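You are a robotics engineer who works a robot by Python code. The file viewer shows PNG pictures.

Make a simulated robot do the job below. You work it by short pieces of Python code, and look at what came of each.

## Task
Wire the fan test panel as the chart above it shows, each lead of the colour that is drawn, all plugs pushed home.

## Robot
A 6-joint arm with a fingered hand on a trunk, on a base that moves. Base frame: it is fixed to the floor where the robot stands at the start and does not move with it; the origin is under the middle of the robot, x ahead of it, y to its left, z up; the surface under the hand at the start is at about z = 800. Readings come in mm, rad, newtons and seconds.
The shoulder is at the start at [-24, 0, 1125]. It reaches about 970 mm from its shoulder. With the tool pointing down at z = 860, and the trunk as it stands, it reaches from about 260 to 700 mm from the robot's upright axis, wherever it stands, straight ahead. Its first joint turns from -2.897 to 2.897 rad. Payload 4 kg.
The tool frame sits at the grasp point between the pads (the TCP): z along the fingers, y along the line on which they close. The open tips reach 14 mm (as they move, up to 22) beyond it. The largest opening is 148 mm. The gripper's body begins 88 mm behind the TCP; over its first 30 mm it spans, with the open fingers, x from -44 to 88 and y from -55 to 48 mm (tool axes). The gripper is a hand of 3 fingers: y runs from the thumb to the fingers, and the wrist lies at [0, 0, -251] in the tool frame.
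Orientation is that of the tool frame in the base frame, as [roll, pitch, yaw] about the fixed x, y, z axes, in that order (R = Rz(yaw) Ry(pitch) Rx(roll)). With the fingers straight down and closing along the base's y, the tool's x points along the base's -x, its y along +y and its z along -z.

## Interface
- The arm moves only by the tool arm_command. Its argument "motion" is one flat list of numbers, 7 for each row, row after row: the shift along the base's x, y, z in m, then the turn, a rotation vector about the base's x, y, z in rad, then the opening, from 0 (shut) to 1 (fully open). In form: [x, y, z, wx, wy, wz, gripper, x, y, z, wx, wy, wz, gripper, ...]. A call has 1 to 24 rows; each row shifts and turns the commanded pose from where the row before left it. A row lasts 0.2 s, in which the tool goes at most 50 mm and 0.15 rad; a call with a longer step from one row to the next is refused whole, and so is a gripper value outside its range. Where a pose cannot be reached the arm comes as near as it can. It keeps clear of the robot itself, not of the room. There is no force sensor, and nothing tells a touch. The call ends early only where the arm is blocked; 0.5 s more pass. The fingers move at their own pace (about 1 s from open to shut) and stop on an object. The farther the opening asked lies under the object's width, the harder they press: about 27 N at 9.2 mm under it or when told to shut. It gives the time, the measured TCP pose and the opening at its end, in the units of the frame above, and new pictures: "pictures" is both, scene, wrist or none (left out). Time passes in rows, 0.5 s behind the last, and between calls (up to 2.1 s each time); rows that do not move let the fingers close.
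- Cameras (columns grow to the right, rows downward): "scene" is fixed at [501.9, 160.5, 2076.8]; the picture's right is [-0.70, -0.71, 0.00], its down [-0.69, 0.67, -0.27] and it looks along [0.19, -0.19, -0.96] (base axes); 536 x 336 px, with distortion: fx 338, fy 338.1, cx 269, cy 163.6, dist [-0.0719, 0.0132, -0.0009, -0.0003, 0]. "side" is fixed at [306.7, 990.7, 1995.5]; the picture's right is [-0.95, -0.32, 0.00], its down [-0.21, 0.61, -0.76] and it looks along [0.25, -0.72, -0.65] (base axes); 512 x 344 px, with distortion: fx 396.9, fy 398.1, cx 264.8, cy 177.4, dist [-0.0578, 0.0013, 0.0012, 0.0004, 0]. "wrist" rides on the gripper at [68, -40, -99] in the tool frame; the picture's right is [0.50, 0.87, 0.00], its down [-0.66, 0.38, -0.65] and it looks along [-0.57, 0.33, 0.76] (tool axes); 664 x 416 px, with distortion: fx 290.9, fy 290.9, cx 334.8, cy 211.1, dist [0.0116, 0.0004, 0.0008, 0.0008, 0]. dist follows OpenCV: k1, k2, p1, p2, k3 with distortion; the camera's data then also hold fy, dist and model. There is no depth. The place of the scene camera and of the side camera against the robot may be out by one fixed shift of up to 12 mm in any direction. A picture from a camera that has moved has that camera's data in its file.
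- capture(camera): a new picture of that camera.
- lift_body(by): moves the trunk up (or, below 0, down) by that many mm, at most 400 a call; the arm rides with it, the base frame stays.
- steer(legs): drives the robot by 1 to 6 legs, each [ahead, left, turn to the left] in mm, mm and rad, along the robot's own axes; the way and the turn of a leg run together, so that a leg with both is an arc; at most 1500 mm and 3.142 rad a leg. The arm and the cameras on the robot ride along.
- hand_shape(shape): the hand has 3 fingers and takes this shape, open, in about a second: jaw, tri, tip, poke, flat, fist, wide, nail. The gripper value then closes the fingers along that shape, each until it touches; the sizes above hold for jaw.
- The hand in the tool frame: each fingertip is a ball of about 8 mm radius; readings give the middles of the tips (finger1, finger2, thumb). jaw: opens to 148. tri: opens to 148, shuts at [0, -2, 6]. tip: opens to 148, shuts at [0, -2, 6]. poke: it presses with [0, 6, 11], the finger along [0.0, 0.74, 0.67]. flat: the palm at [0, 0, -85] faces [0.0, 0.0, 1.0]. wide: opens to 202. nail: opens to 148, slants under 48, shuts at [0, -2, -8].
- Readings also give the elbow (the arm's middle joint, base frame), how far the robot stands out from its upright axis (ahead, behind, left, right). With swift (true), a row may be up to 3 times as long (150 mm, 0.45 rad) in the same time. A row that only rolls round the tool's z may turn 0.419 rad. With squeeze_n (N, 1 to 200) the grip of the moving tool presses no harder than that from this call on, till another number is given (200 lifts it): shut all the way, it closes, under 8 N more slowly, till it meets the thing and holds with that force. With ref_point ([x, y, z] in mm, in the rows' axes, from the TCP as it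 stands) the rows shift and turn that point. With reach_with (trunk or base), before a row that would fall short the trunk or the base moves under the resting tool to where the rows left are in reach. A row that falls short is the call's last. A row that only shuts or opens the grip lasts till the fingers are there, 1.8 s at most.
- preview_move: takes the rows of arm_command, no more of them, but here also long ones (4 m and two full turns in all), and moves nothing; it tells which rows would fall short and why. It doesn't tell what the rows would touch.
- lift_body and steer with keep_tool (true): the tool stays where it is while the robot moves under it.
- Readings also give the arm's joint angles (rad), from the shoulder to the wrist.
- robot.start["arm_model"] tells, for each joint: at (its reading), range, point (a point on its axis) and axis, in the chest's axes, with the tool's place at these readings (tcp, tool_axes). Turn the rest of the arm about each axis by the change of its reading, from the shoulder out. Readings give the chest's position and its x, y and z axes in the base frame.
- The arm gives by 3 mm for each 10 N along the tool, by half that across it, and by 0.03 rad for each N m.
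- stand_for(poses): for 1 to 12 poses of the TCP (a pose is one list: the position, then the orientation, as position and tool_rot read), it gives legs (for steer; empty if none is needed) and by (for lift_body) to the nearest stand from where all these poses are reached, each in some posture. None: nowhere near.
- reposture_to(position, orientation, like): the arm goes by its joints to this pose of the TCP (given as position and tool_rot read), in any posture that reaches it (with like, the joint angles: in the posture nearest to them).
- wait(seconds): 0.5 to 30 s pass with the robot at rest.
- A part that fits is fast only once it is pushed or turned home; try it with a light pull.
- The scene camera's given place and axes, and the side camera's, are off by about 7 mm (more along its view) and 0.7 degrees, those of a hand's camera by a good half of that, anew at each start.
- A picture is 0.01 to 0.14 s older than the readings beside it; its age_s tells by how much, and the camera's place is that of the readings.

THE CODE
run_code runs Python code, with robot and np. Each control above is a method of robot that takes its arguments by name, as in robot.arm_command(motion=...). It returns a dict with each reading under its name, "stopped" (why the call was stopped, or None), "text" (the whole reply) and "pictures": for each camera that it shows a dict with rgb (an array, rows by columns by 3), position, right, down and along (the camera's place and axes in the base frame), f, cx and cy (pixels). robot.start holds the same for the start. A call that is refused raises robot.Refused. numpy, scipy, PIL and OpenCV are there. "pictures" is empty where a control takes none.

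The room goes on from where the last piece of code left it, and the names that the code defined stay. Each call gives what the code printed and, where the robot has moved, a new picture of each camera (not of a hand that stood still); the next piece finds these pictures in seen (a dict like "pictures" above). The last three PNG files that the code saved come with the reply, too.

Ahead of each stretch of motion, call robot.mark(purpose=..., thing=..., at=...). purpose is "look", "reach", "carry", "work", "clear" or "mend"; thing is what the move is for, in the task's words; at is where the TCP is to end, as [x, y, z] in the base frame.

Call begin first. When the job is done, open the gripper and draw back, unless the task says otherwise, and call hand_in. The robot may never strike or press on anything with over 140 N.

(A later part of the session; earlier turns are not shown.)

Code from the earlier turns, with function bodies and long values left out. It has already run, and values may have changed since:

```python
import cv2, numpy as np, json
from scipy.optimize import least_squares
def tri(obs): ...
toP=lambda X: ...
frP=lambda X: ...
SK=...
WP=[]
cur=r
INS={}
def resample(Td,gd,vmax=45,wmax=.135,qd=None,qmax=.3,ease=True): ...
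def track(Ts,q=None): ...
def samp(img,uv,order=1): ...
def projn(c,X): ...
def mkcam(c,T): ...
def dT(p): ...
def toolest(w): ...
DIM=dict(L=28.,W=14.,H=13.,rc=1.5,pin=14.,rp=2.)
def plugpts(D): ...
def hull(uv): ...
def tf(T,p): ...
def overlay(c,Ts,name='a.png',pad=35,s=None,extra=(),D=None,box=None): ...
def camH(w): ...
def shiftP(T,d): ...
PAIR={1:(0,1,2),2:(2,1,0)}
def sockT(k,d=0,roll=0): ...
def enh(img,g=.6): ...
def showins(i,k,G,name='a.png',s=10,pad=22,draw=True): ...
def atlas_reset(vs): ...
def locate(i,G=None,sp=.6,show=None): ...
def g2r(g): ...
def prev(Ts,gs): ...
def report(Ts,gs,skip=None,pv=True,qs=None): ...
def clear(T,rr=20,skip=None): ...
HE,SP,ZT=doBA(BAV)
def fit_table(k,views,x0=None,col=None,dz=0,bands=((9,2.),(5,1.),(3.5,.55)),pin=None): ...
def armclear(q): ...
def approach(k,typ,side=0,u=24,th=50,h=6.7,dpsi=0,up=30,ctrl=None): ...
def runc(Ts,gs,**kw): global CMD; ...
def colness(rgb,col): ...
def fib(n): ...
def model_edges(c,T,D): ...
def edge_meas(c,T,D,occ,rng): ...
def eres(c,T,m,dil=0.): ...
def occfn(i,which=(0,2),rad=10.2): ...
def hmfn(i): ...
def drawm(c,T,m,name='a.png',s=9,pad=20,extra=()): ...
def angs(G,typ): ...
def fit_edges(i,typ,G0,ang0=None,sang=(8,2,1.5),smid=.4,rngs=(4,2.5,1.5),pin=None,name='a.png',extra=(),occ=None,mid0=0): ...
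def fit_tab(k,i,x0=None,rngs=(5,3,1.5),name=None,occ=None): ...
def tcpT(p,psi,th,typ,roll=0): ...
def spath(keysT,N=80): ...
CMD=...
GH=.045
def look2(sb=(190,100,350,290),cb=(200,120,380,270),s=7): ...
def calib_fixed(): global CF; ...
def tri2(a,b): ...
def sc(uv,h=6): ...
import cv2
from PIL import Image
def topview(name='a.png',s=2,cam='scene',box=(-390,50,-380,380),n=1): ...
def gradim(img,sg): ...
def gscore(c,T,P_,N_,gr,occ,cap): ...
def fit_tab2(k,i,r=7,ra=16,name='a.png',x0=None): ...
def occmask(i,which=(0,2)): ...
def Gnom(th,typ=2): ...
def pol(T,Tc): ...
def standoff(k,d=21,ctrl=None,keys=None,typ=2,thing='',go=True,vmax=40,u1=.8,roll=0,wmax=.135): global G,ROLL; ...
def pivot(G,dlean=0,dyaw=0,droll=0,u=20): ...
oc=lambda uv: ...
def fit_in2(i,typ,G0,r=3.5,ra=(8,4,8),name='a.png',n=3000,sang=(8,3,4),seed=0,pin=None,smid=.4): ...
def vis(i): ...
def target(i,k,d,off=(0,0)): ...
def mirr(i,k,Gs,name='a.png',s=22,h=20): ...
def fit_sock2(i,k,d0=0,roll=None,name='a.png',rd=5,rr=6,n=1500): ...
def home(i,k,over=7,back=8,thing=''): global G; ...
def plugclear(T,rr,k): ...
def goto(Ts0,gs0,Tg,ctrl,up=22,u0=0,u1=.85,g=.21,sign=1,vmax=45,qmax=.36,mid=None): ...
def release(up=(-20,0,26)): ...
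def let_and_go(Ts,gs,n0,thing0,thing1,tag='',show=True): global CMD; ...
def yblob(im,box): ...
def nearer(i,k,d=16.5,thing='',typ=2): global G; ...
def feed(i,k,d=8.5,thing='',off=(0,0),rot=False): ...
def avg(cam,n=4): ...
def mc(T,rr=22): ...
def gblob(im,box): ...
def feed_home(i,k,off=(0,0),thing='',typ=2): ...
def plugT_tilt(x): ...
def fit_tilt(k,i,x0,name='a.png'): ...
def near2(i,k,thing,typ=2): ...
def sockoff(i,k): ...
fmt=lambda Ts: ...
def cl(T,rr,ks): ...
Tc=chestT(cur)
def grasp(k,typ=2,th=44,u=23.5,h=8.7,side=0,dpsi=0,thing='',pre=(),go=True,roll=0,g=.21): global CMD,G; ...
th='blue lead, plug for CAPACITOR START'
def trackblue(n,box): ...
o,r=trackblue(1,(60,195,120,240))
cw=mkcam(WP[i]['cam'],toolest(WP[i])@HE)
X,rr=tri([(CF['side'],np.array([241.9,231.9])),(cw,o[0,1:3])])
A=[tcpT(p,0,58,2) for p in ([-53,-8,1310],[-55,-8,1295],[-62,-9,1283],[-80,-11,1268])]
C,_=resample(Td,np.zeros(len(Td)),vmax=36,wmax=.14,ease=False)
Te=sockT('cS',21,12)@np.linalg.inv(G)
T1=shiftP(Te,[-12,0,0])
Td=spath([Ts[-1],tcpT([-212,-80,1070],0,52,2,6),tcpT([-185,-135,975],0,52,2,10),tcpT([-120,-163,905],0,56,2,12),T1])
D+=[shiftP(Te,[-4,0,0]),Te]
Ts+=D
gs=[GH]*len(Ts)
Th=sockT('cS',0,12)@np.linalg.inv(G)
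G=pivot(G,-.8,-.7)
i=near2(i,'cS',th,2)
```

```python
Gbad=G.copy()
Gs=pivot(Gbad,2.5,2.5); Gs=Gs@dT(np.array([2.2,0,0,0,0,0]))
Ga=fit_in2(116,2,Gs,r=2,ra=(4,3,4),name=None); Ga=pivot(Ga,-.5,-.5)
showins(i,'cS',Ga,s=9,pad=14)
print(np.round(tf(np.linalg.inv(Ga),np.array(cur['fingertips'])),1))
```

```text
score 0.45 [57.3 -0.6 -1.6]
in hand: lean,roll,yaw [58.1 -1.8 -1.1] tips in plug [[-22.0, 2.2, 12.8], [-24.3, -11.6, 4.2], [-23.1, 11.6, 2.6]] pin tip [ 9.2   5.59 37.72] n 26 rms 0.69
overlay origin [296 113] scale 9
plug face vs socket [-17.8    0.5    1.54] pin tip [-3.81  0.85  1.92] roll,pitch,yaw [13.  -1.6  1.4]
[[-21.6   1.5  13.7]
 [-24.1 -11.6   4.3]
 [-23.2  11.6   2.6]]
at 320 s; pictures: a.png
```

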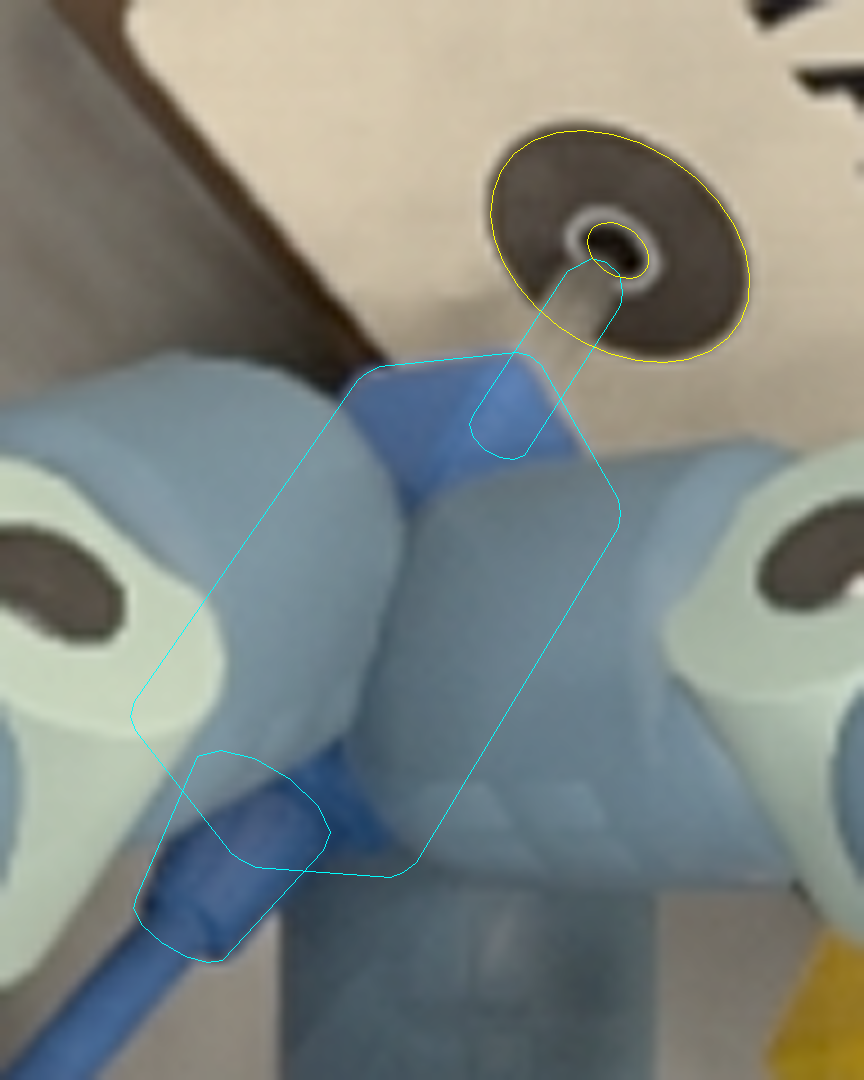

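```python
im=np.mean([robot.capture(camera='wrist')['pictures']['wrist']['rgb'].astype(float) for _ in range(8)],0)
WP[i]['cam']['rgb']=im.astype(np.uint8); WP[i]['fit']['rgb']=WP[i]['cam']['rgb']
c=camH(WP[i]); x0,y0,x1,y1=302,132,372,228; s=11
def panel(Gs,img):
    z=cv2.resize(img[y0:y1,x0:x1],None,fx=s,fy=s,interpolation=cv2.INTER_CUBIC); b,p,rl=plugpts(DIM)
    for g,col in zip(Gs,[(255,255,0),(255,0,0),(0,255,0)]):
        for q in (b,p,rl): cv2.polylines(z,[((hull(projn(c,tf(g,q)))-[x0,y0]+.5)*s).astype(np.int32)],True,col,1)
    return z
sat=np.clip((im[...,2]-im[...,1])/(im[...,2]+10)*600,0,255).astype(np.uint8); sat=np.dstack([sat]*3)
Image.fromarray(np.hstack([panel([],enh(im.astype(np.uint8),.55)),panel([Ga],sat)])).save('a.png')
```

```text
at 320 s; pictures: a.png
```

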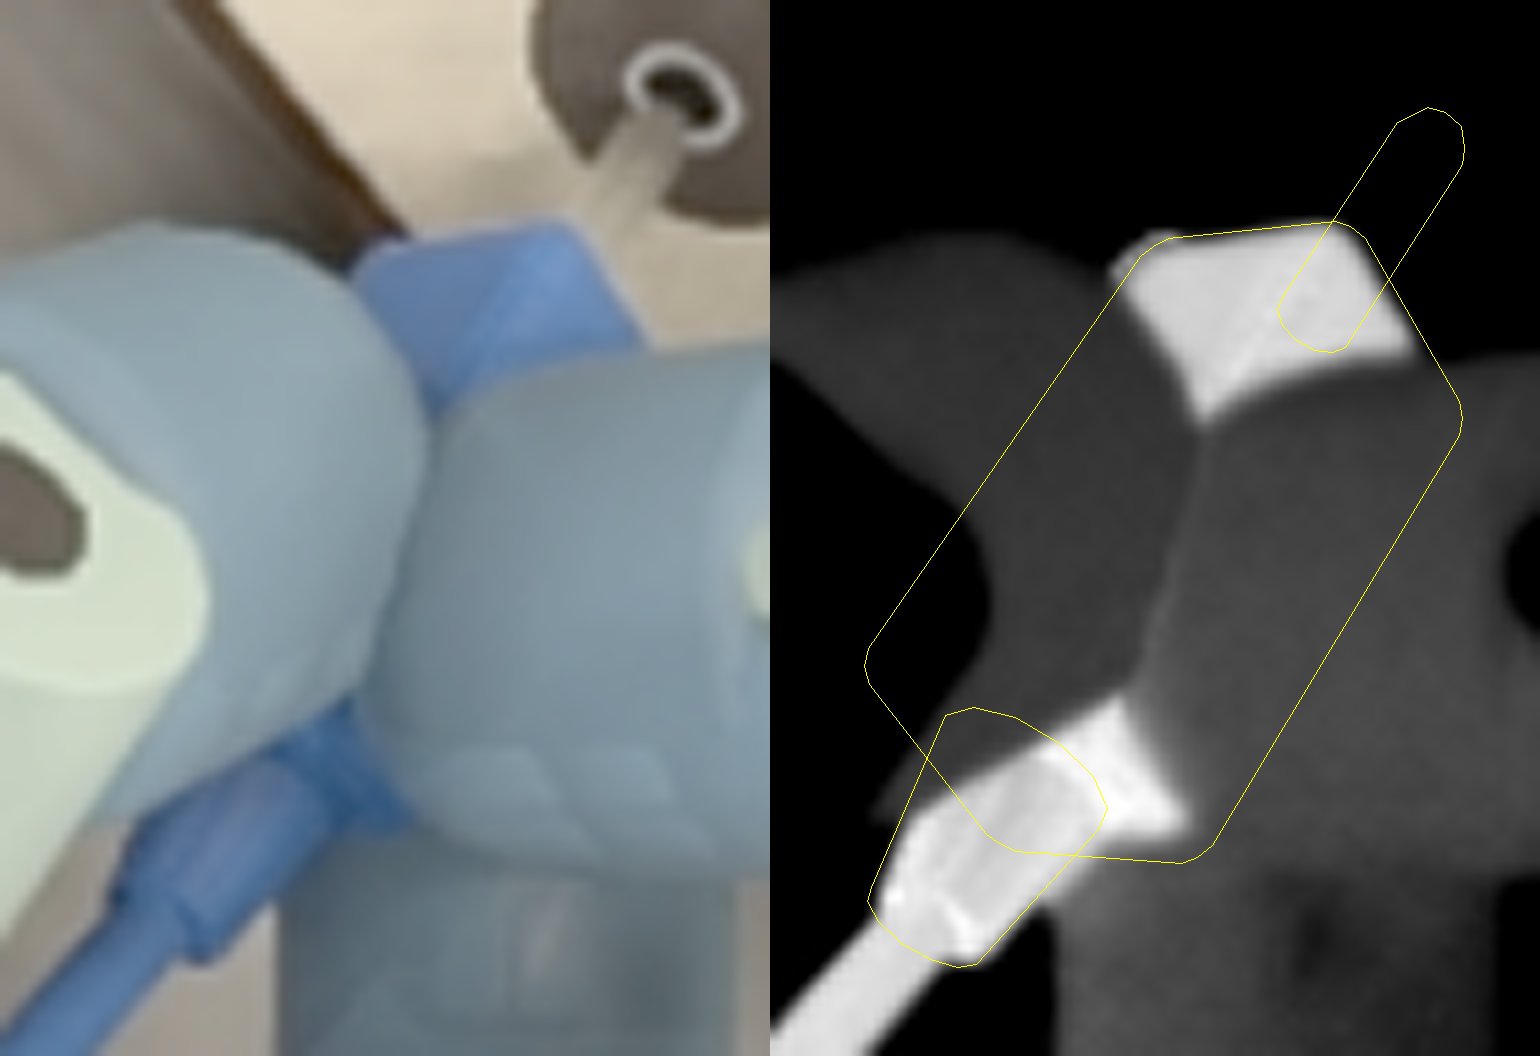

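```python
def boost(im):
    im=im.astype(float); a=np.clip(((im[...,2]-im[...,1])-.13*im[...,2]-2)/(.17*im[...,2]+4),0,1)[...,None]
    return np.clip(im+a*np.array([70,-45,-70]),0,255).astype(np.uint8)
def fit_blue(i,typ,G0,**kw):
    w=WP[i]; raw=w['cam']['rgb']; w['cam']['rgb']=boost(raw)
    try: return fit_in2(i,typ,G0,**kw)
    finally: w['cam']['rgb']=raw
for sd_ in (0,1):
    Gb=fit_blue(i,2,pivot(Ga,1,1),r=2.5,ra=(5,3,5),name='b.png',seed=sd_); showins(i,'cS',Gb,s=9,pad=14)
```

```text
score 0.44 [58.1  0.4 -1.1]
in hand: lean,roll,yaw [63.2 -0.8  2.3] tips in plug [[-24.1, 1.4, 13.6], [-25.0, -11.6, 3.7], [-25.1, 11.6, 2.6]] pin tip [ 6.08  6.44 40.2 ] n 26 rms 0.77
overlay origin [291 123] scale 9
overlay origin [297 113] scale 9
plug face vs socket [-16.78  -0.33  -0.81] pin tip [-2.83 -0.39 -1.91] roll,pitch,yaw [11.9  4.5 -0.3]
score 0.44 [58.  -0.4 -1.5]
in hand: lean,roll,yaw [63.2 -0.8  2.3] tips in plug [[-24.1, 1.4, 13.6], [-25.0, -11.6, 3.7], [-25.1, 11.6, 2.6]] pin tip [ 6.08  6.44 40.2 ] n 26 rms 0.77
overlay origin [291 123] scale 9
overlay origin [297 113] scale 9
plug face vs socket [-16.78  -0.33  -0.81] pin tip [-2.83 -0.39 -1.91] roll,pitch,yaw [11.9  4.5 -0.3]
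at 320 s; pictures: b.png, a.png
```

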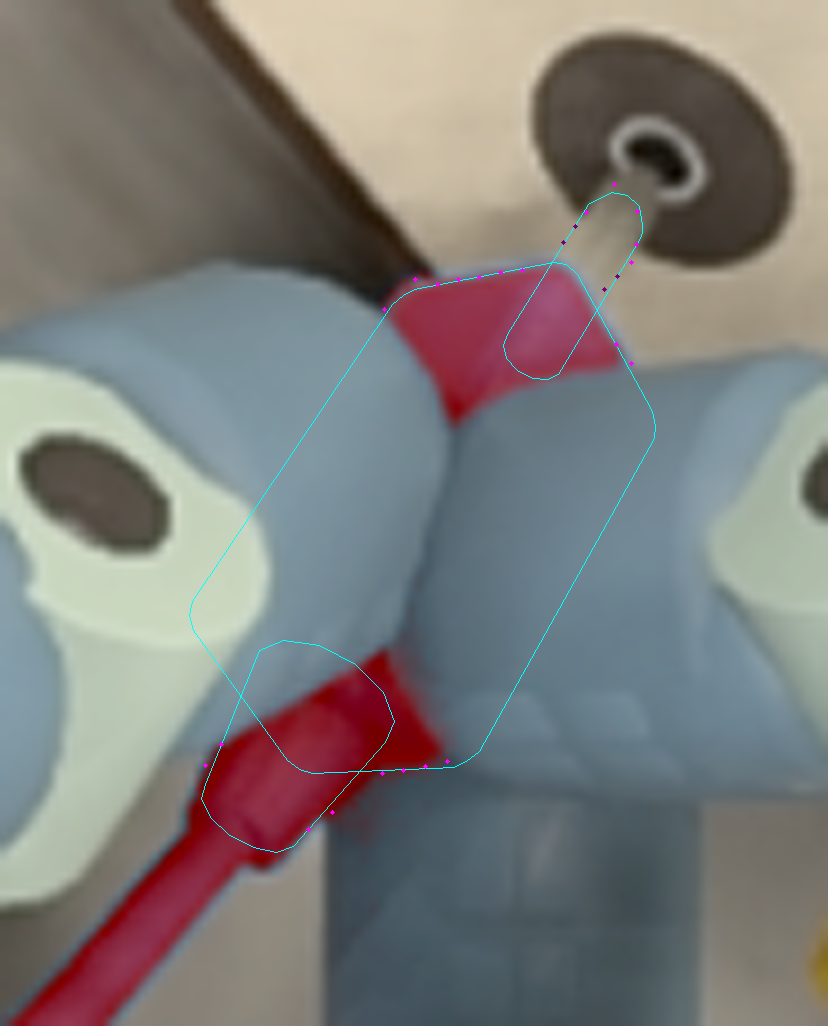

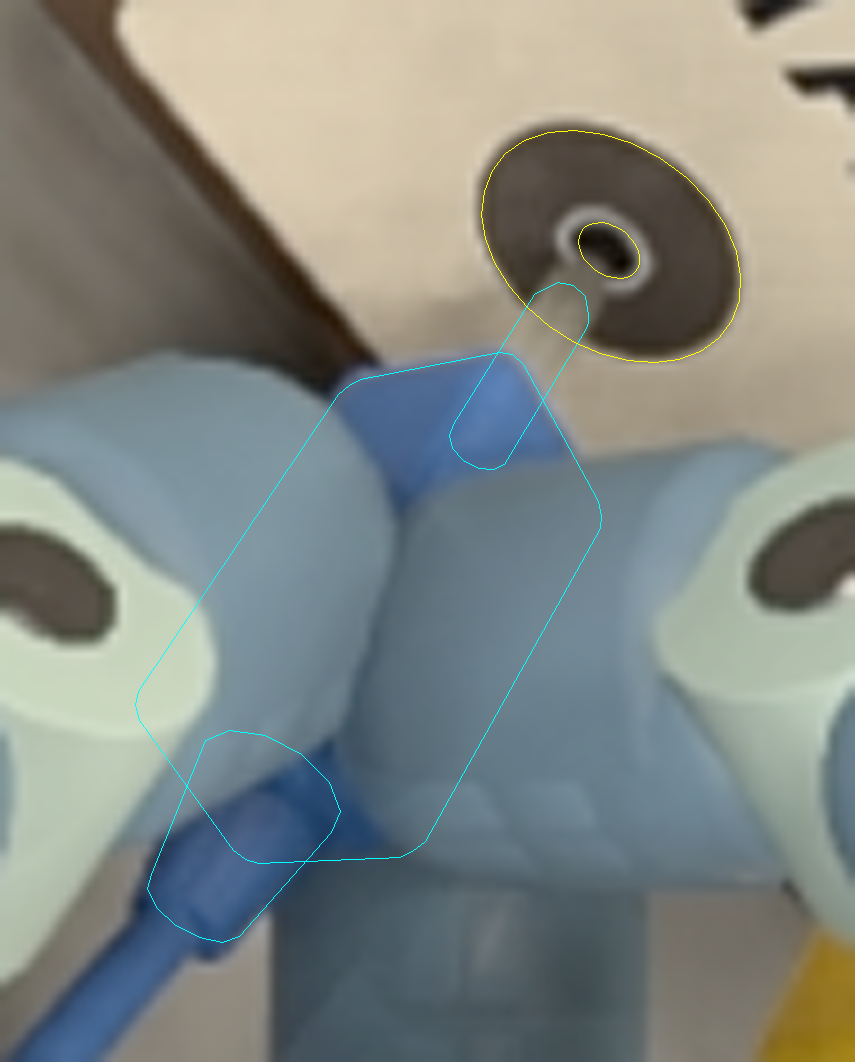

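```python
def fit_ends(i,typ,G0,pin,boot,name='b.png',smid=.3):
    w=WP[i]; c=camH(w); tips=np.array(w['r']['fingertips']); mid=(tips[PAIR[typ][0]]+tips[PAIR[typ][1]])/2; G=G0; occ=occmask(i); o1=occfn(i)
    oc=lambda uv:o1(uv)|occ[np.clip(uv[:,1],0,415).astype(int),np.clip(uv[:,0],0,663).astype(int)]|((uv[:,1]>195)&(uv[:,0]>328))
    for rng in (2,1.5,1.5):
        m=edge_meas(c,G,DIM,oc,rng)
        def f(x):
            T=G@dT(x); a=angs(T,typ)
            return np.concatenate([eres(c,T,m),[tf(np.linalg.inv(T),mid)[1]/smid,a[1]/2,a[2]/3],(projn(c,tf(T,[DIM['pin']-1.85,0,0]))-pin)/.4,(projn(c,tf(T,[-DIM['L']-DIM['Lr'],0,0]))-boot)/.4])
        s=least_squares(f,np.zeros(6),x_scale=[1,1,1,.03,.03,.03]); G=G@dT(s.x)
    print('lean,roll,yaw',np.round(angs(G,typ),1),np.round(tf(np.linalg.inv(G),tips),1).tolist(),'res',np.round(s.fun[-7:],1),'n',len(m['w']))
    if name: drawm(c,G,m,name)
    return G
px=lambda u,v:np.array([302+u/11-.5,132+v/11-.5])
Gc=fit_ends(i,2,Ga,px(651,140),px(163,922)); showins(i,'cS',Gc,s=9,pad=14)
```

```text
lean,roll,yaw [58.   0.5 -1.1] [[-22.1, 1.3, 14.2], [-24.6, -11.3, 4.2], [-23.5, 11.9, 3.5]] res [ 0.9  0.2 -0.4 -0.2  1.  -0.5  1.1] n 27
overlay origin [290 121] scale 9
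overlay origin [296 113] scale 9
plug face vs socket [-17.41   0.46   0.96] pin tip [-3.43  0.97  1.27] roll,pitch,yaw [10.7 -1.3  2.1]
at 320 s; pictures: b.png, a.png
```

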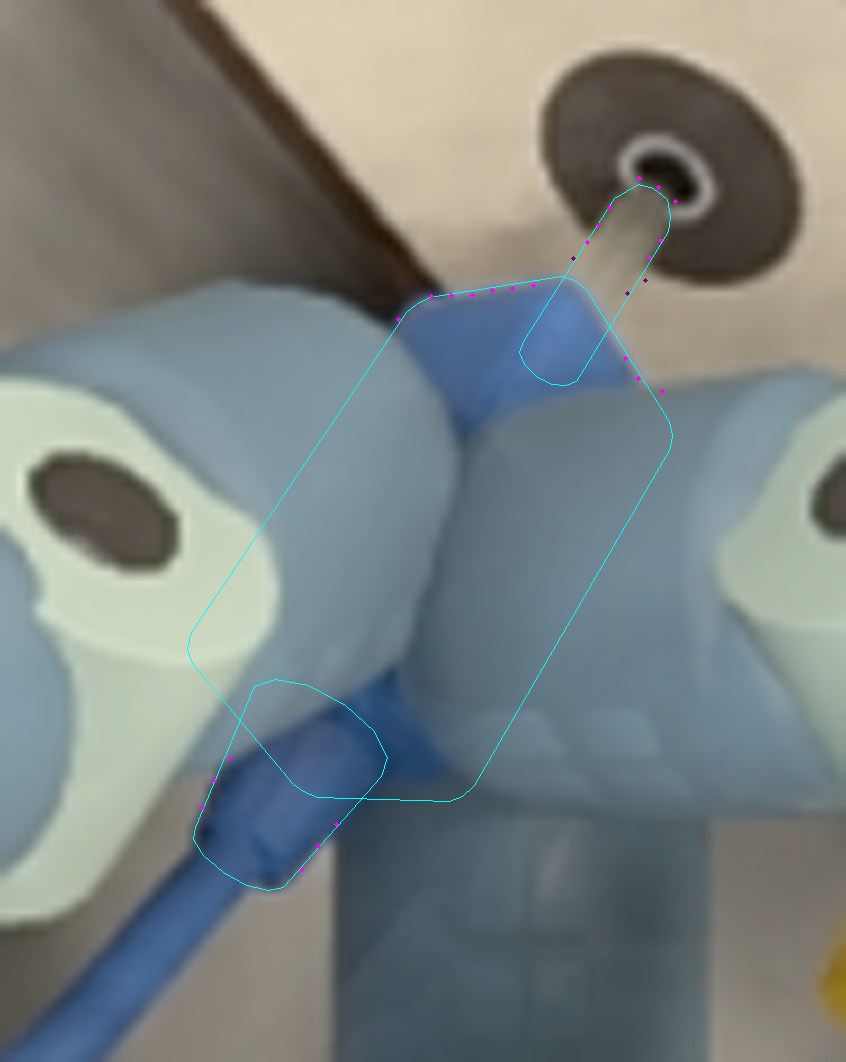

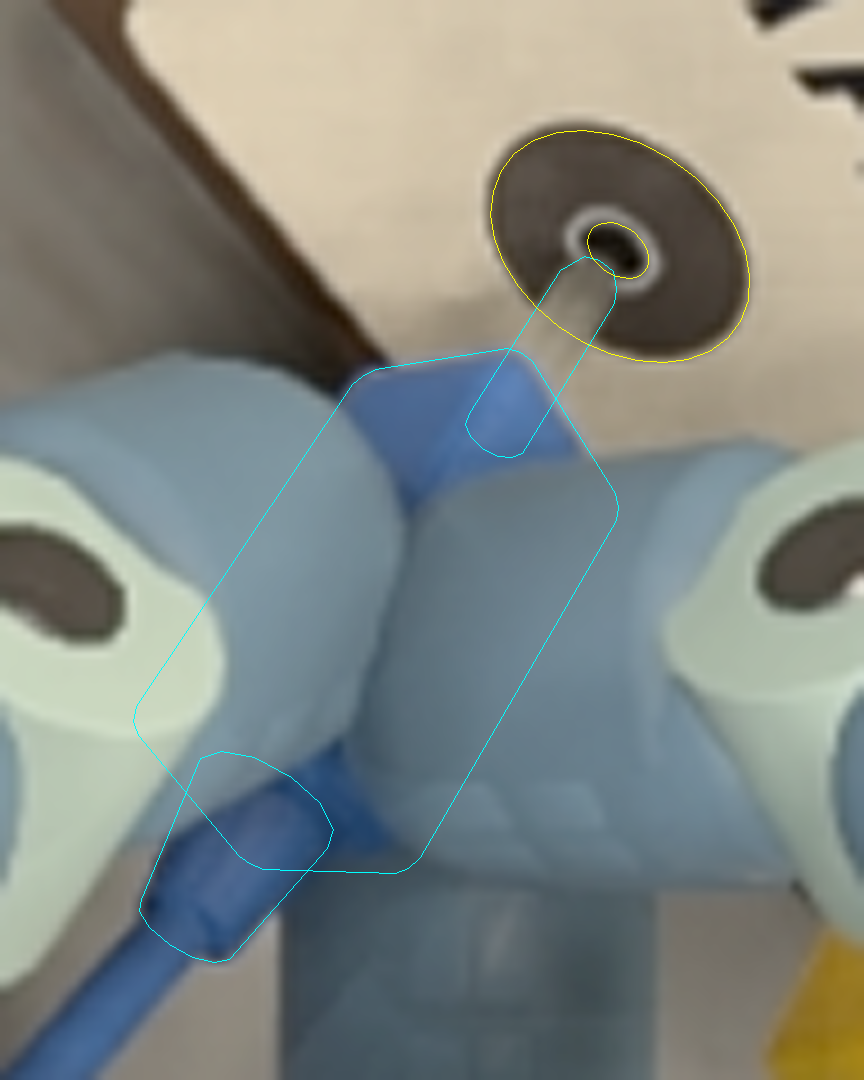

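```python
G=Gc
i=feed_home(i,'cS',(.45,.4),th,2)
```

```text
4 rows; q end [ 26.  23.  98. 106.  32. -48.] max step [0. 0. 1. 1. 1. 1.] margin [138.  95.  47.  57.  82. 122.]
clear {'low': (14.4, 0, 3), 'cR': (8.5, 12, 3)}
every row is in reach
view 118 t 321.4 TCP_P [ -33.2 -170.3  879.3] err [-0.2 -0.2  0. ] [ 0.16 -0.28  0.18] q [ 26.  23.  98. 106.  33. -49.] w 15.8 [[3.1, 1.6, 0.1], [-11.6, 7.9, 3.4], [-0.5, -11.0, 3.1]]
locate: nudge [-0.22  0.32 -0.21] pts 940 rms 0.096
overlay origin [296 120] scale 9
plug face vs socket [-9.24 -1.    0.17] pin tip [ 4.74 -0.47  0.45] roll,pitch,yaw [10.7 -1.2  2.1]
score 0.41 [61.3  0.3 -0.5]
in hand: lean,roll,yaw [63.8 -1.5  1.2] tips in plug [[-24.8, 2.0, 14.2], [-25.8, -11.1, 4.5], [-26.5, 10.8, 4.2]] pin tip [ 5.64  5.85 41.18] n 23 rms 0.66
lag -0.7 face now [-8.1 -1.6 -2.5]
not sure that it is in
at 321 s; pictures: scene, wrist, side, a.png
```

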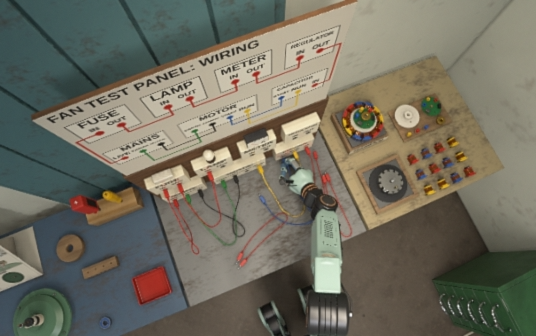

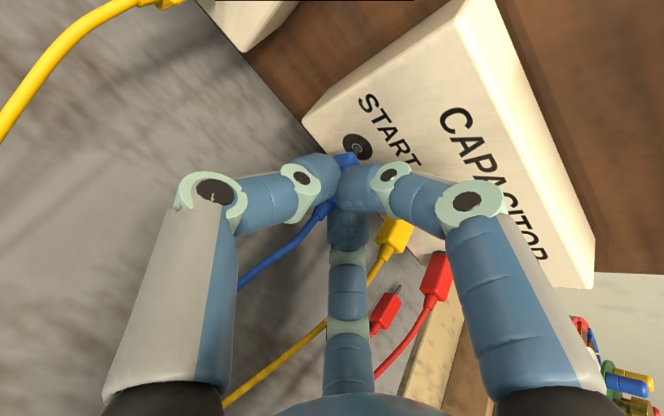

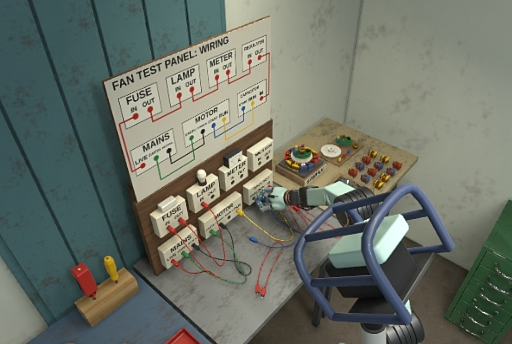

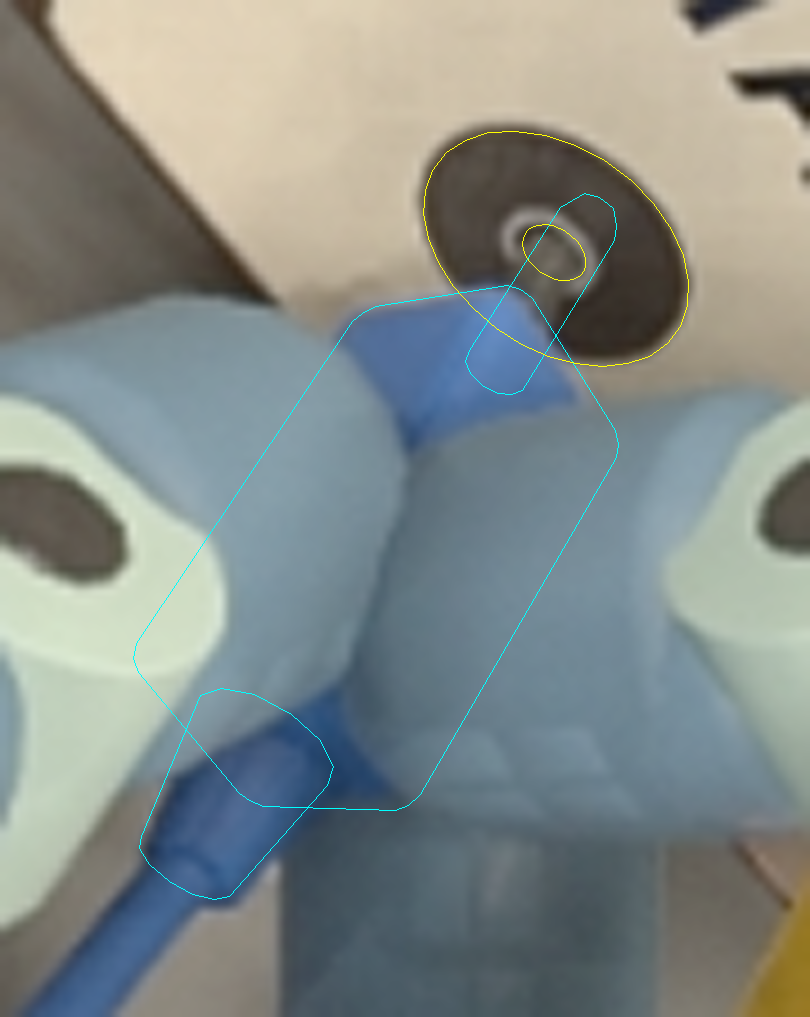

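```python
i=home(i,'cS',over=6.6,back=8.5,thing='push home, light pull: '+th)
```

```text
7 rows; q end [ 25.  24.  96. 105.  32. -47.] max step [0. 1. 1. 1. 1. 1.] margin [138.  94.  50.  59.  83. 125.]
clear {'low': (-1.4, 0, 2), 'board': (34.6, 0, 2), 'cI': (39.1, 14, 2), 'cR': (0.9, 13, 2)}
every row is in reach
view 119 t 323.2 TCP_P [ -24.5 -170.1  879.5] err [1.2 0.  0.2] [ 0.23 -0.52  0.12] q [ 26.  24.  96. 106.  32. -48.] w 17.0 [[1.5, 0.7, -0.8], [-10.4, 8.1, 3.3], [0.4, -11.9, 3.6]]
locate: nudge [0.35 0.82 0.46] pts 662 rms 0.104
by the hand [ 0.1 -0.3  1.1]
plug in cS gap -3.93 off 0.15 -0.09 roll 22.9 pitch 0.5 yaw 0.8 n 14 rms 0.85
overlay origin [293 117] scale 9
at 323 s; pictures: scene, wrist, side, a.png
```

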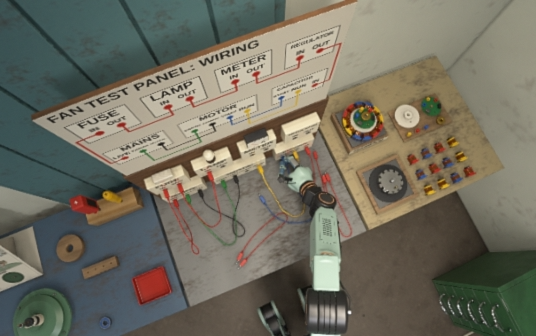

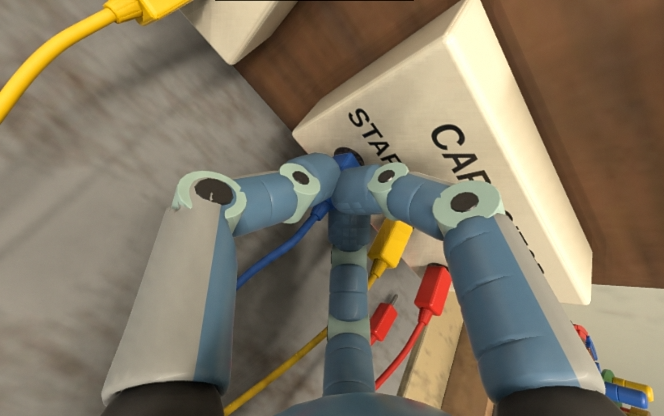

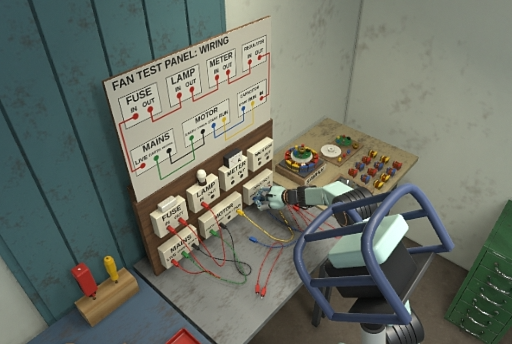

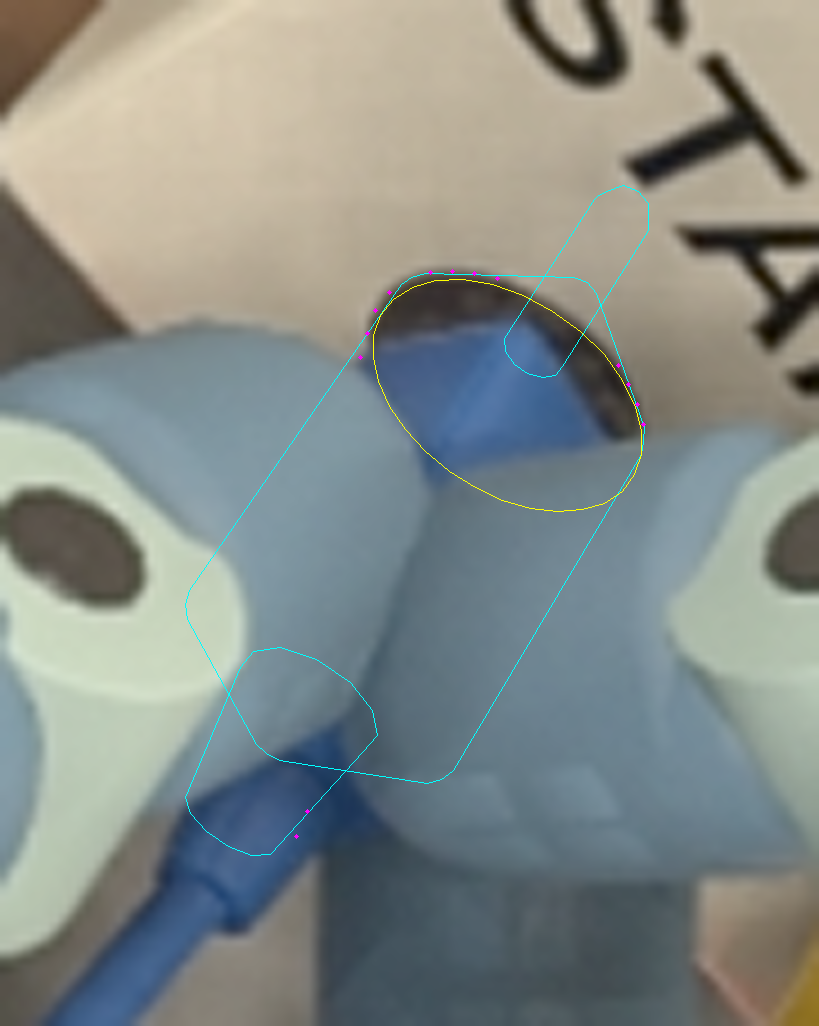

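```python
def sock_blue(i,k,**kw):
    w=WP[i]; raw=w['cam']['rgb']; b=boost(raw); w['cam']['rgb']=b; w['fit']['rgb']=b
    try: return fit_sock2(i,k,**kw)
    finally: w['cam']['rgb']=raw; w['fit']['rgb']=raw
sock_blue(i,'cS',d0=.8,rd=1.5,roll=12,name='a.png')
c=dict(WP[i]['fit']); c['rgb']=enh(c['rgb'],.7); overlay(c,[sockT('cS',0,12)],name='b.png',pad=14,s=10)
```

```text
plug in cS gap 0.58 off -0.16 0.12 roll 6.8 pitch 0.9 yaw 1.7 n 19 rms 0.61
overlay origin [288 122] scale 9
overlay origin [293 128] scale 10
at 323 s; pictures: a.png, b.png
```

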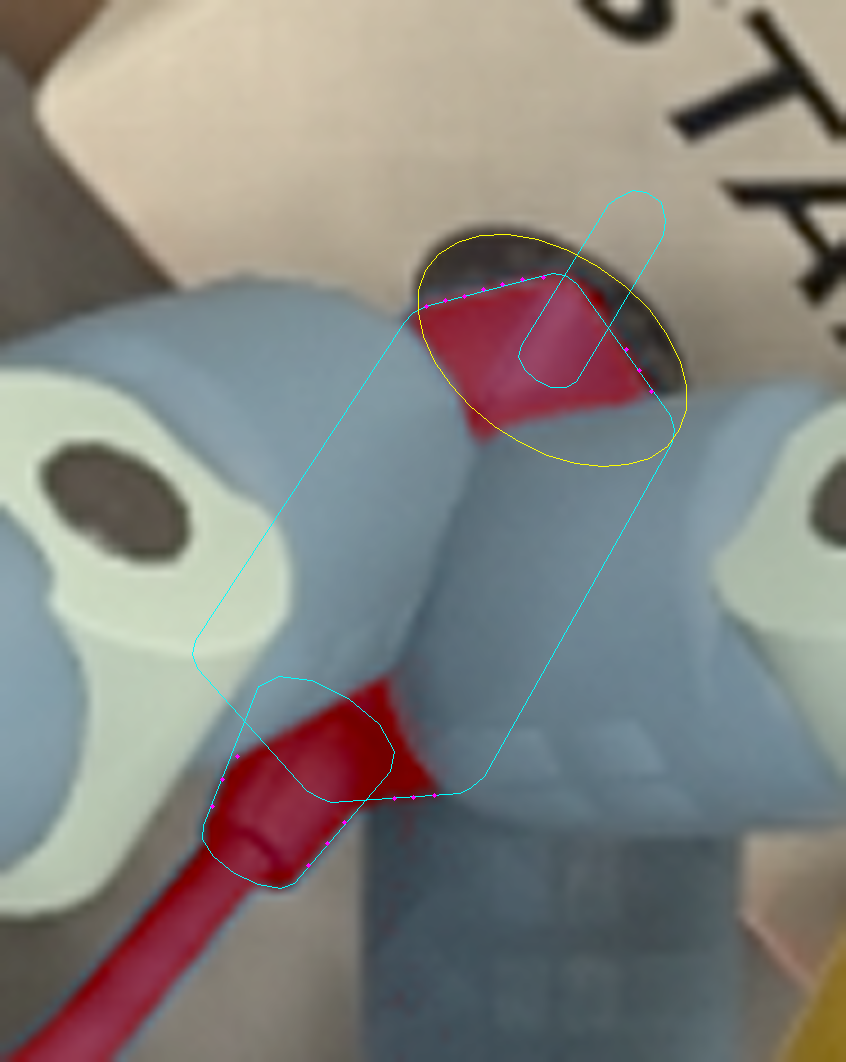

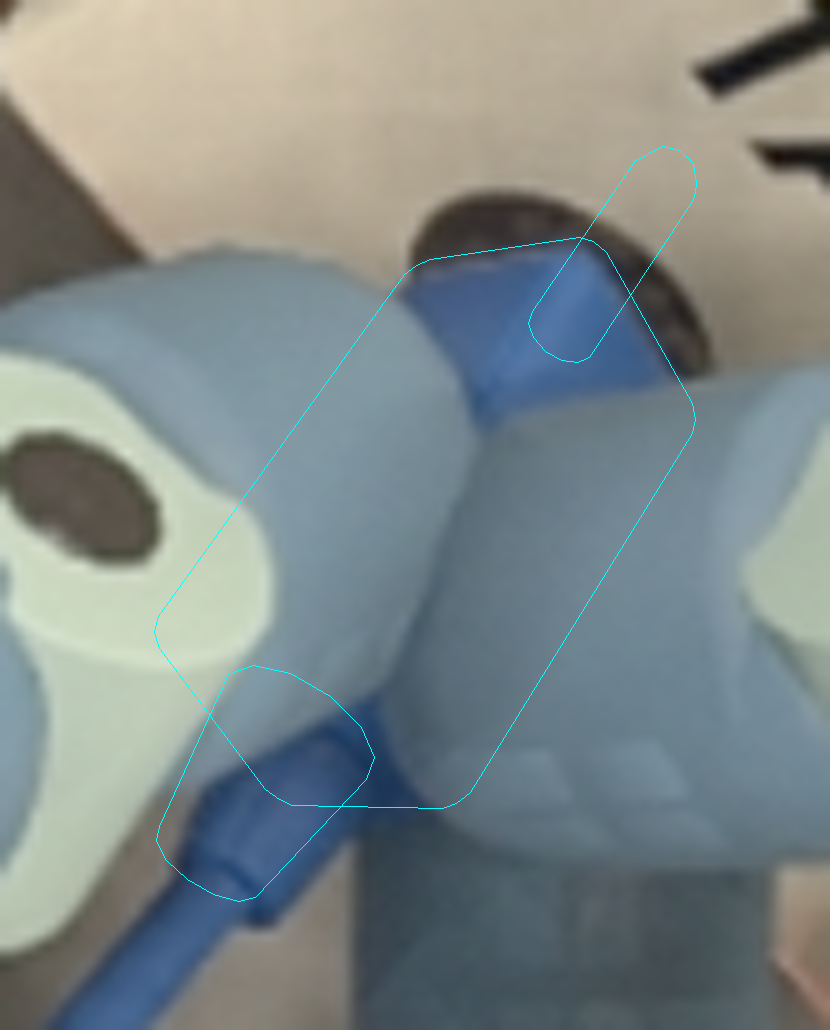

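```python
def ringfit(i,k,R=8.62):
    c=WP[i]['fit']; Y,Z=SK[k]
    for it in range(3):
        a=np.linspace(0,2*np.pi,90,endpoint=False); rs=np.arange(6.9,11.01,.1)
        pts=frP(np.stack([0*np.outer(a,rs),Y+np.outer(np.cos(a),rs),Z+np.outer(np.sin(a),rs)],-1)); col=samp(c['rgb'],projn(c,pts)).astype(float); v=col.mean(-1)
        lo=v[:,:4].mean(1); hi=v[:,-5:].mean(1); o=col[:,-3]; n=col[:,1]
        ok=(hi-lo>35)&(o[:,0]>o[:,2]+12)&(o[:,1]>.78*o[:,0])&(o[:,2]>.6*o[:,0])&(n.max(1)-n.min(1)<32)&(n.max(1)<110)
        e=rs[0]+np.clip((hi[:,None]-v)/(hi-lo+1e-6)[:,None],0,1).sum(1)*.1-.05
        if ok.sum()<8: return None
        A=np.c_[np.cos(a),np.sin(a)][ok]; x=np.linalg.solve(A.T@A+.5*np.eye(2),A.T@(e[ok]-R)); Y+=x[0]; Z+=x[1]
    return Y,Z,int(ok.sum()),float((e[ok]-R-A@x).std())
import io,contextlib
def gap(i,k,roll,blue=False,name=None,d0=.3):
    r=ringfit(i,k); old=SK[k]
    if r is None: print(k,i,'no ring'); return
    print(k,'view',i,'ring off',np.round([r[0]-old[0],r[1]-old[1]],2),'n',r[2],'sd %.2f'%r[3],end=' -> '); SK[k]=r[:2]
    try: (sock_blue if blue else fit_sock2)(i,k,d0=d0,rd=1.2,roll=roll,name=name)
    finally: SK[k]=old
for j,k,ro in ((95,'FO',-5),(96,'FO',-4),(103,'LI',-2),(104,'LI',-4),(110,'mR',22),(111,'mR',22)): gap(j,k,ro)
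gap(119,'cS',10,True,'a.png'); gap(119,'cS',10,False,'b.png',d0=.8)
```

```text
FO view 95 ring off [0.34 0.05] n 32 sd 0.09 -> plug in FO gap 0.13 off 0.15 -0.09 roll -4.6 pitch -0.5 yaw -0.0 n 18 rms 0.69
FO view 96 ring off [ 0.04 -0.07] n 28 sd 0.12 -> plug in FO gap 0.13 off 0.07 -0.08 roll -4.0 pitch -0.4 yaw -0.1 n 29 rms 0.47
LI view 103 ring off [0.4  0.22] n 18 sd 0.04 -> plug in LI gap 0.35 off -0.02 0.08 roll 0.1 pitch -0.9 yaw 0.6 n 17 rms 0.57
LI view 104 ring off [ 0.16 -0.06] n 27 sd 0.06 -> plug in LI gap 0.44 off 0.08 -0.10 roll -4.6 pitch -0.1 yaw -0.5 n 43 rms 0.73
mR view 110 ring off [0.32 0.1 ] n 12 sd 0.05 -> plug in mR gap 0.12 off -0.03 0.06 roll 23.2 pitch -0.6 yaw 0.4 n 16 rms 0.51
mR 111 no ring
cS view 119 ring off [0.31 0.21] n 40 sd 0.06 -> plug in cS gap 0.86 off -0.30 0.16 roll 6.5 pitch 1.1 yaw 1.6 n 19 rms 0.70
overlay origin [288 122] scale 9
cS view 119 ring off [0.31 0.21] n 40 sd 0.06 -> plug in cS gap 0.72 off -0.12 0.09 roll 10.5 pitch 1.3 yaw 1.8 n 17 rms 0.69
overlay origin [288 122] scale 9
at 323 s; pictures: a.png, b.png
```

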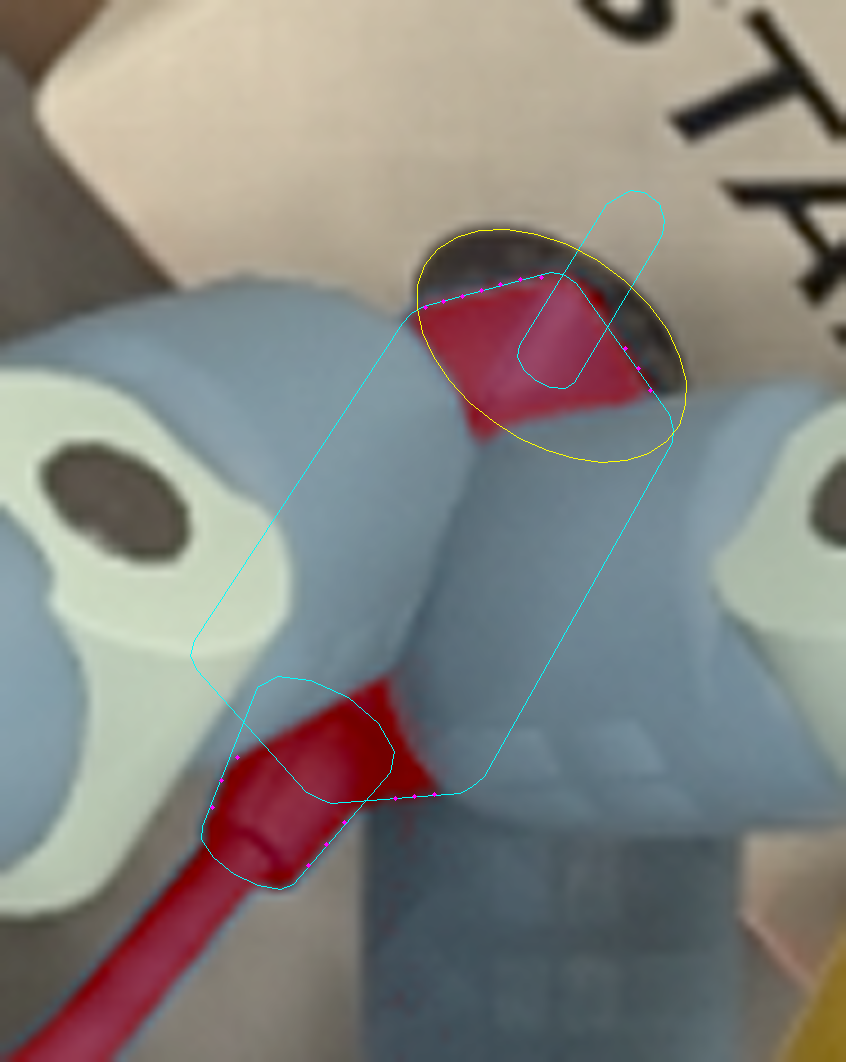

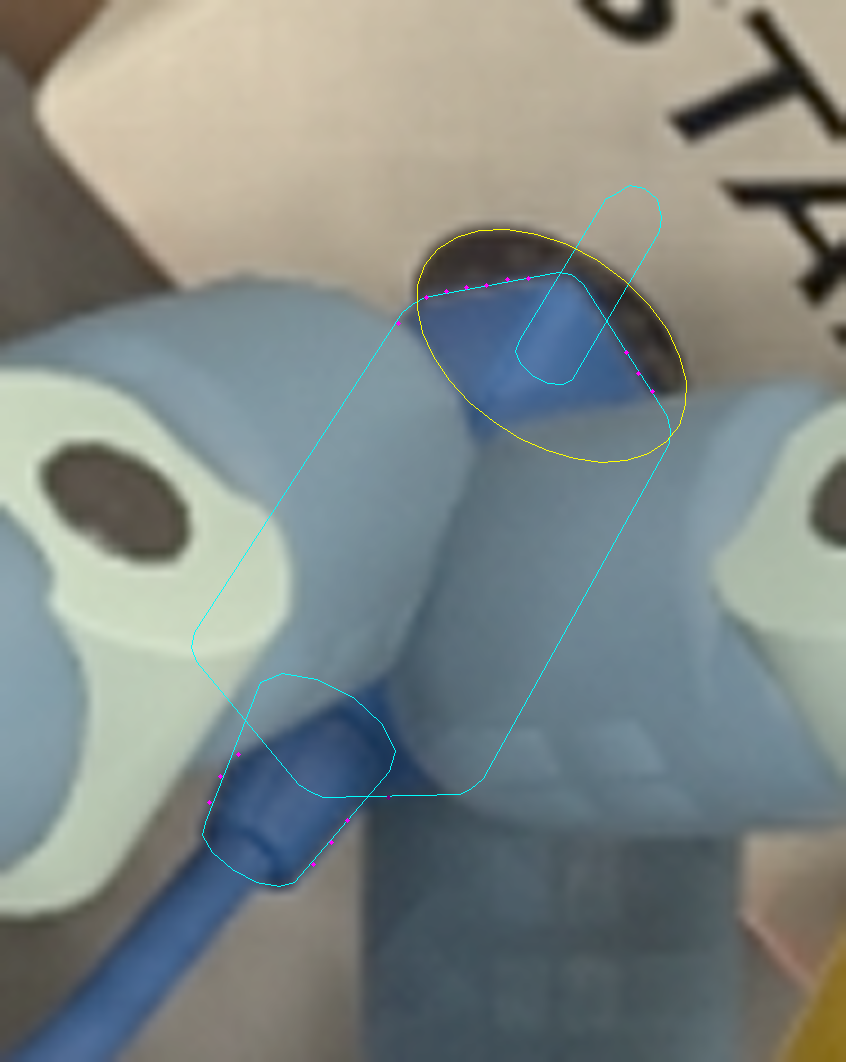

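```python
Ts=[shiftP(CMD,[x,.7,-.7]) for x in (3.5,7,9,9,4,1.2)]; gs=[GH]*len(Ts)
if report(Ts,gs):
    robot.mark(purpose='work',thing='push home: '+th,at=Ts[2][:3,3].tolist())
    i=runc(Ts,gs,tag='home cS again'); locate(i,G); gap(i,'cS',10,True,'a.png'); gap(i,'cS',10,False,'b.png',d0=.5)
```

```text
6 rows; q end [ 25.  24.  96. 105.  32. -47.] max step [0. 1. 1. 1. 1. 1.] margin [139.  94.  51.  59.  83. 125.]
clear {'low': (-1.9, 0, 2), 'board': (34.1, 0, 2), 'cI': (39.5, 14, 2), 'cR': (0.7, 13, 2)}
every row is in reach
view 120 t 324.6 TCP_P [ -24.  -169.7  880.1] err [ 0.6 -0.2  1.5] [ 0.19 -0.42  0.12] q [ 25.  24.  96. 106.  32. -48.] w 16.8 [[0.9, -0.1, -1.2], [-10.0, 6.6, 4.2], [-0.5, -12.0, 3.6]]
locate: nudge [0.14 0.64 0.32] pts 631 rms 0.102
cS view 120 ring off [0.37 0.12] n 40 sd 0.07 -> plug in cS gap 0.64 off -0.37 0.18 roll 6.2 pitch 1.0 yaw 1.1 n 19 rms 0.79
overlay origin [287 123] scale 9
cS view 120 ring off [0.37 0.12] n 40 sd 0.07 -> plug in cS gap 0.46 off -0.14 0.10 roll 12.2 pitch 1.1 yaw 1.4 n 17 rms 0.62
overlay origin [288 122] scale 9
at 325 s; pictures: scene, wrist, side, a.png, b.png
```

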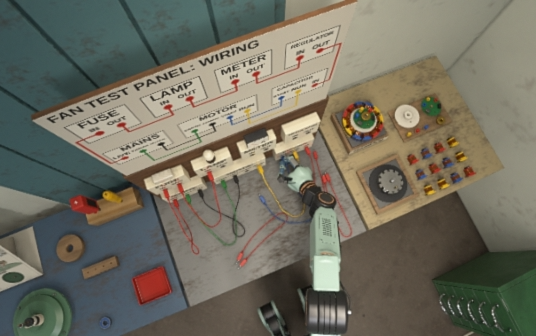

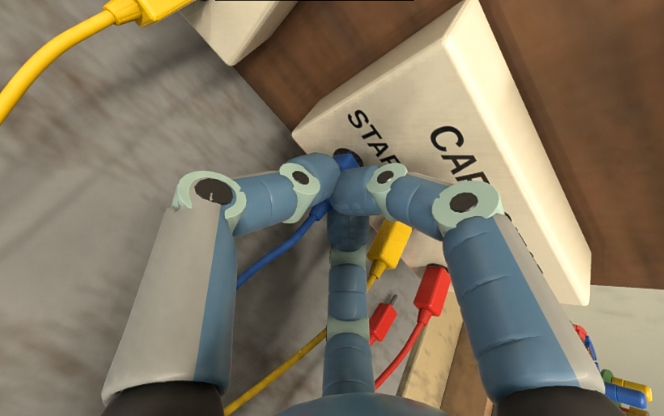

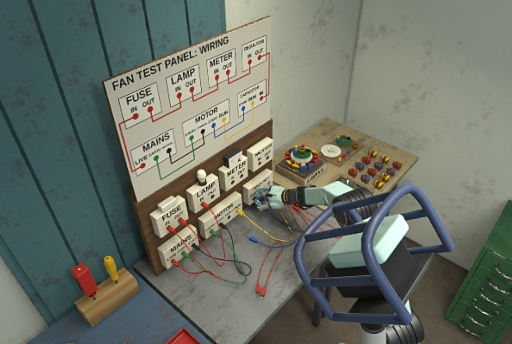

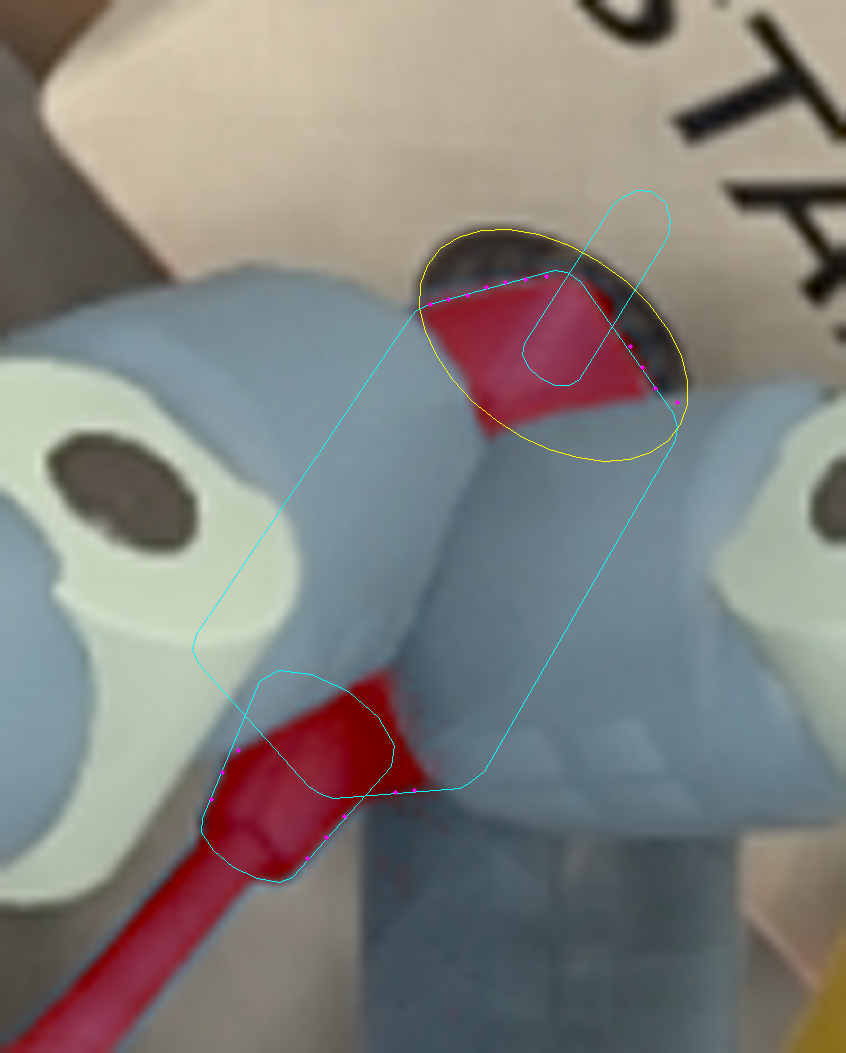

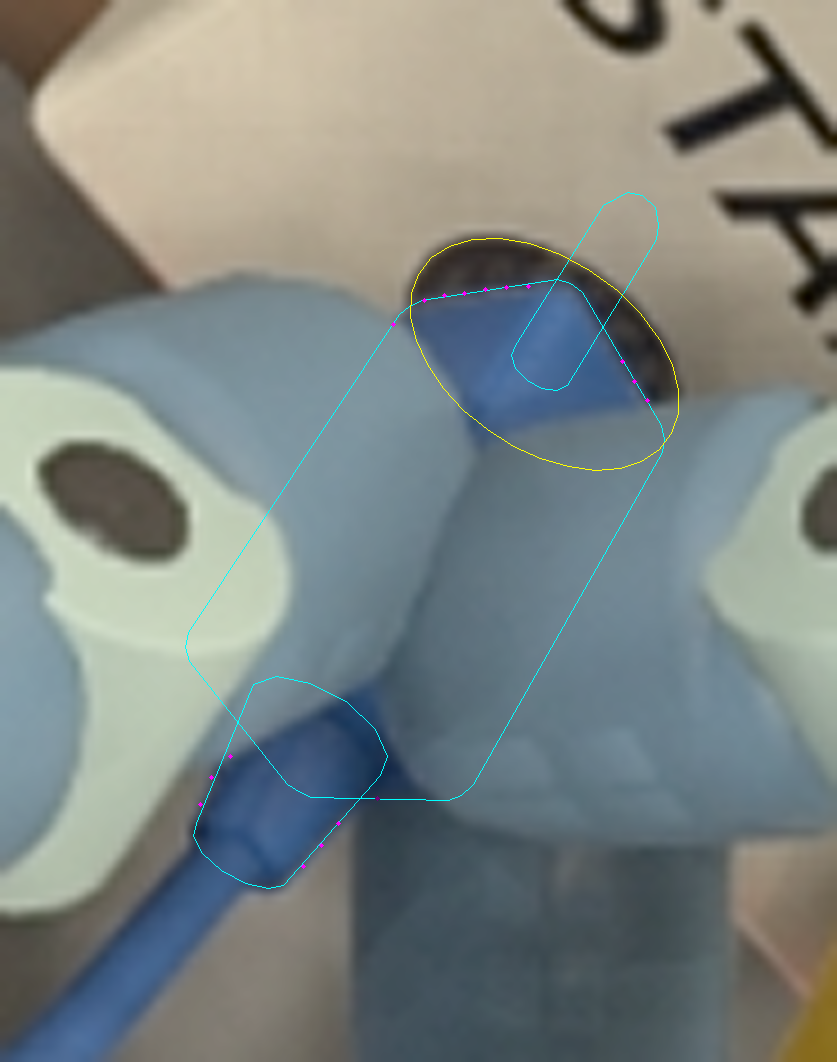

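```python
INS['cS']='B'
topview('a.png',s=3,n=5,box=(-350,30,-250,170))
```

```text
at 325 s; pictures: a.png
```

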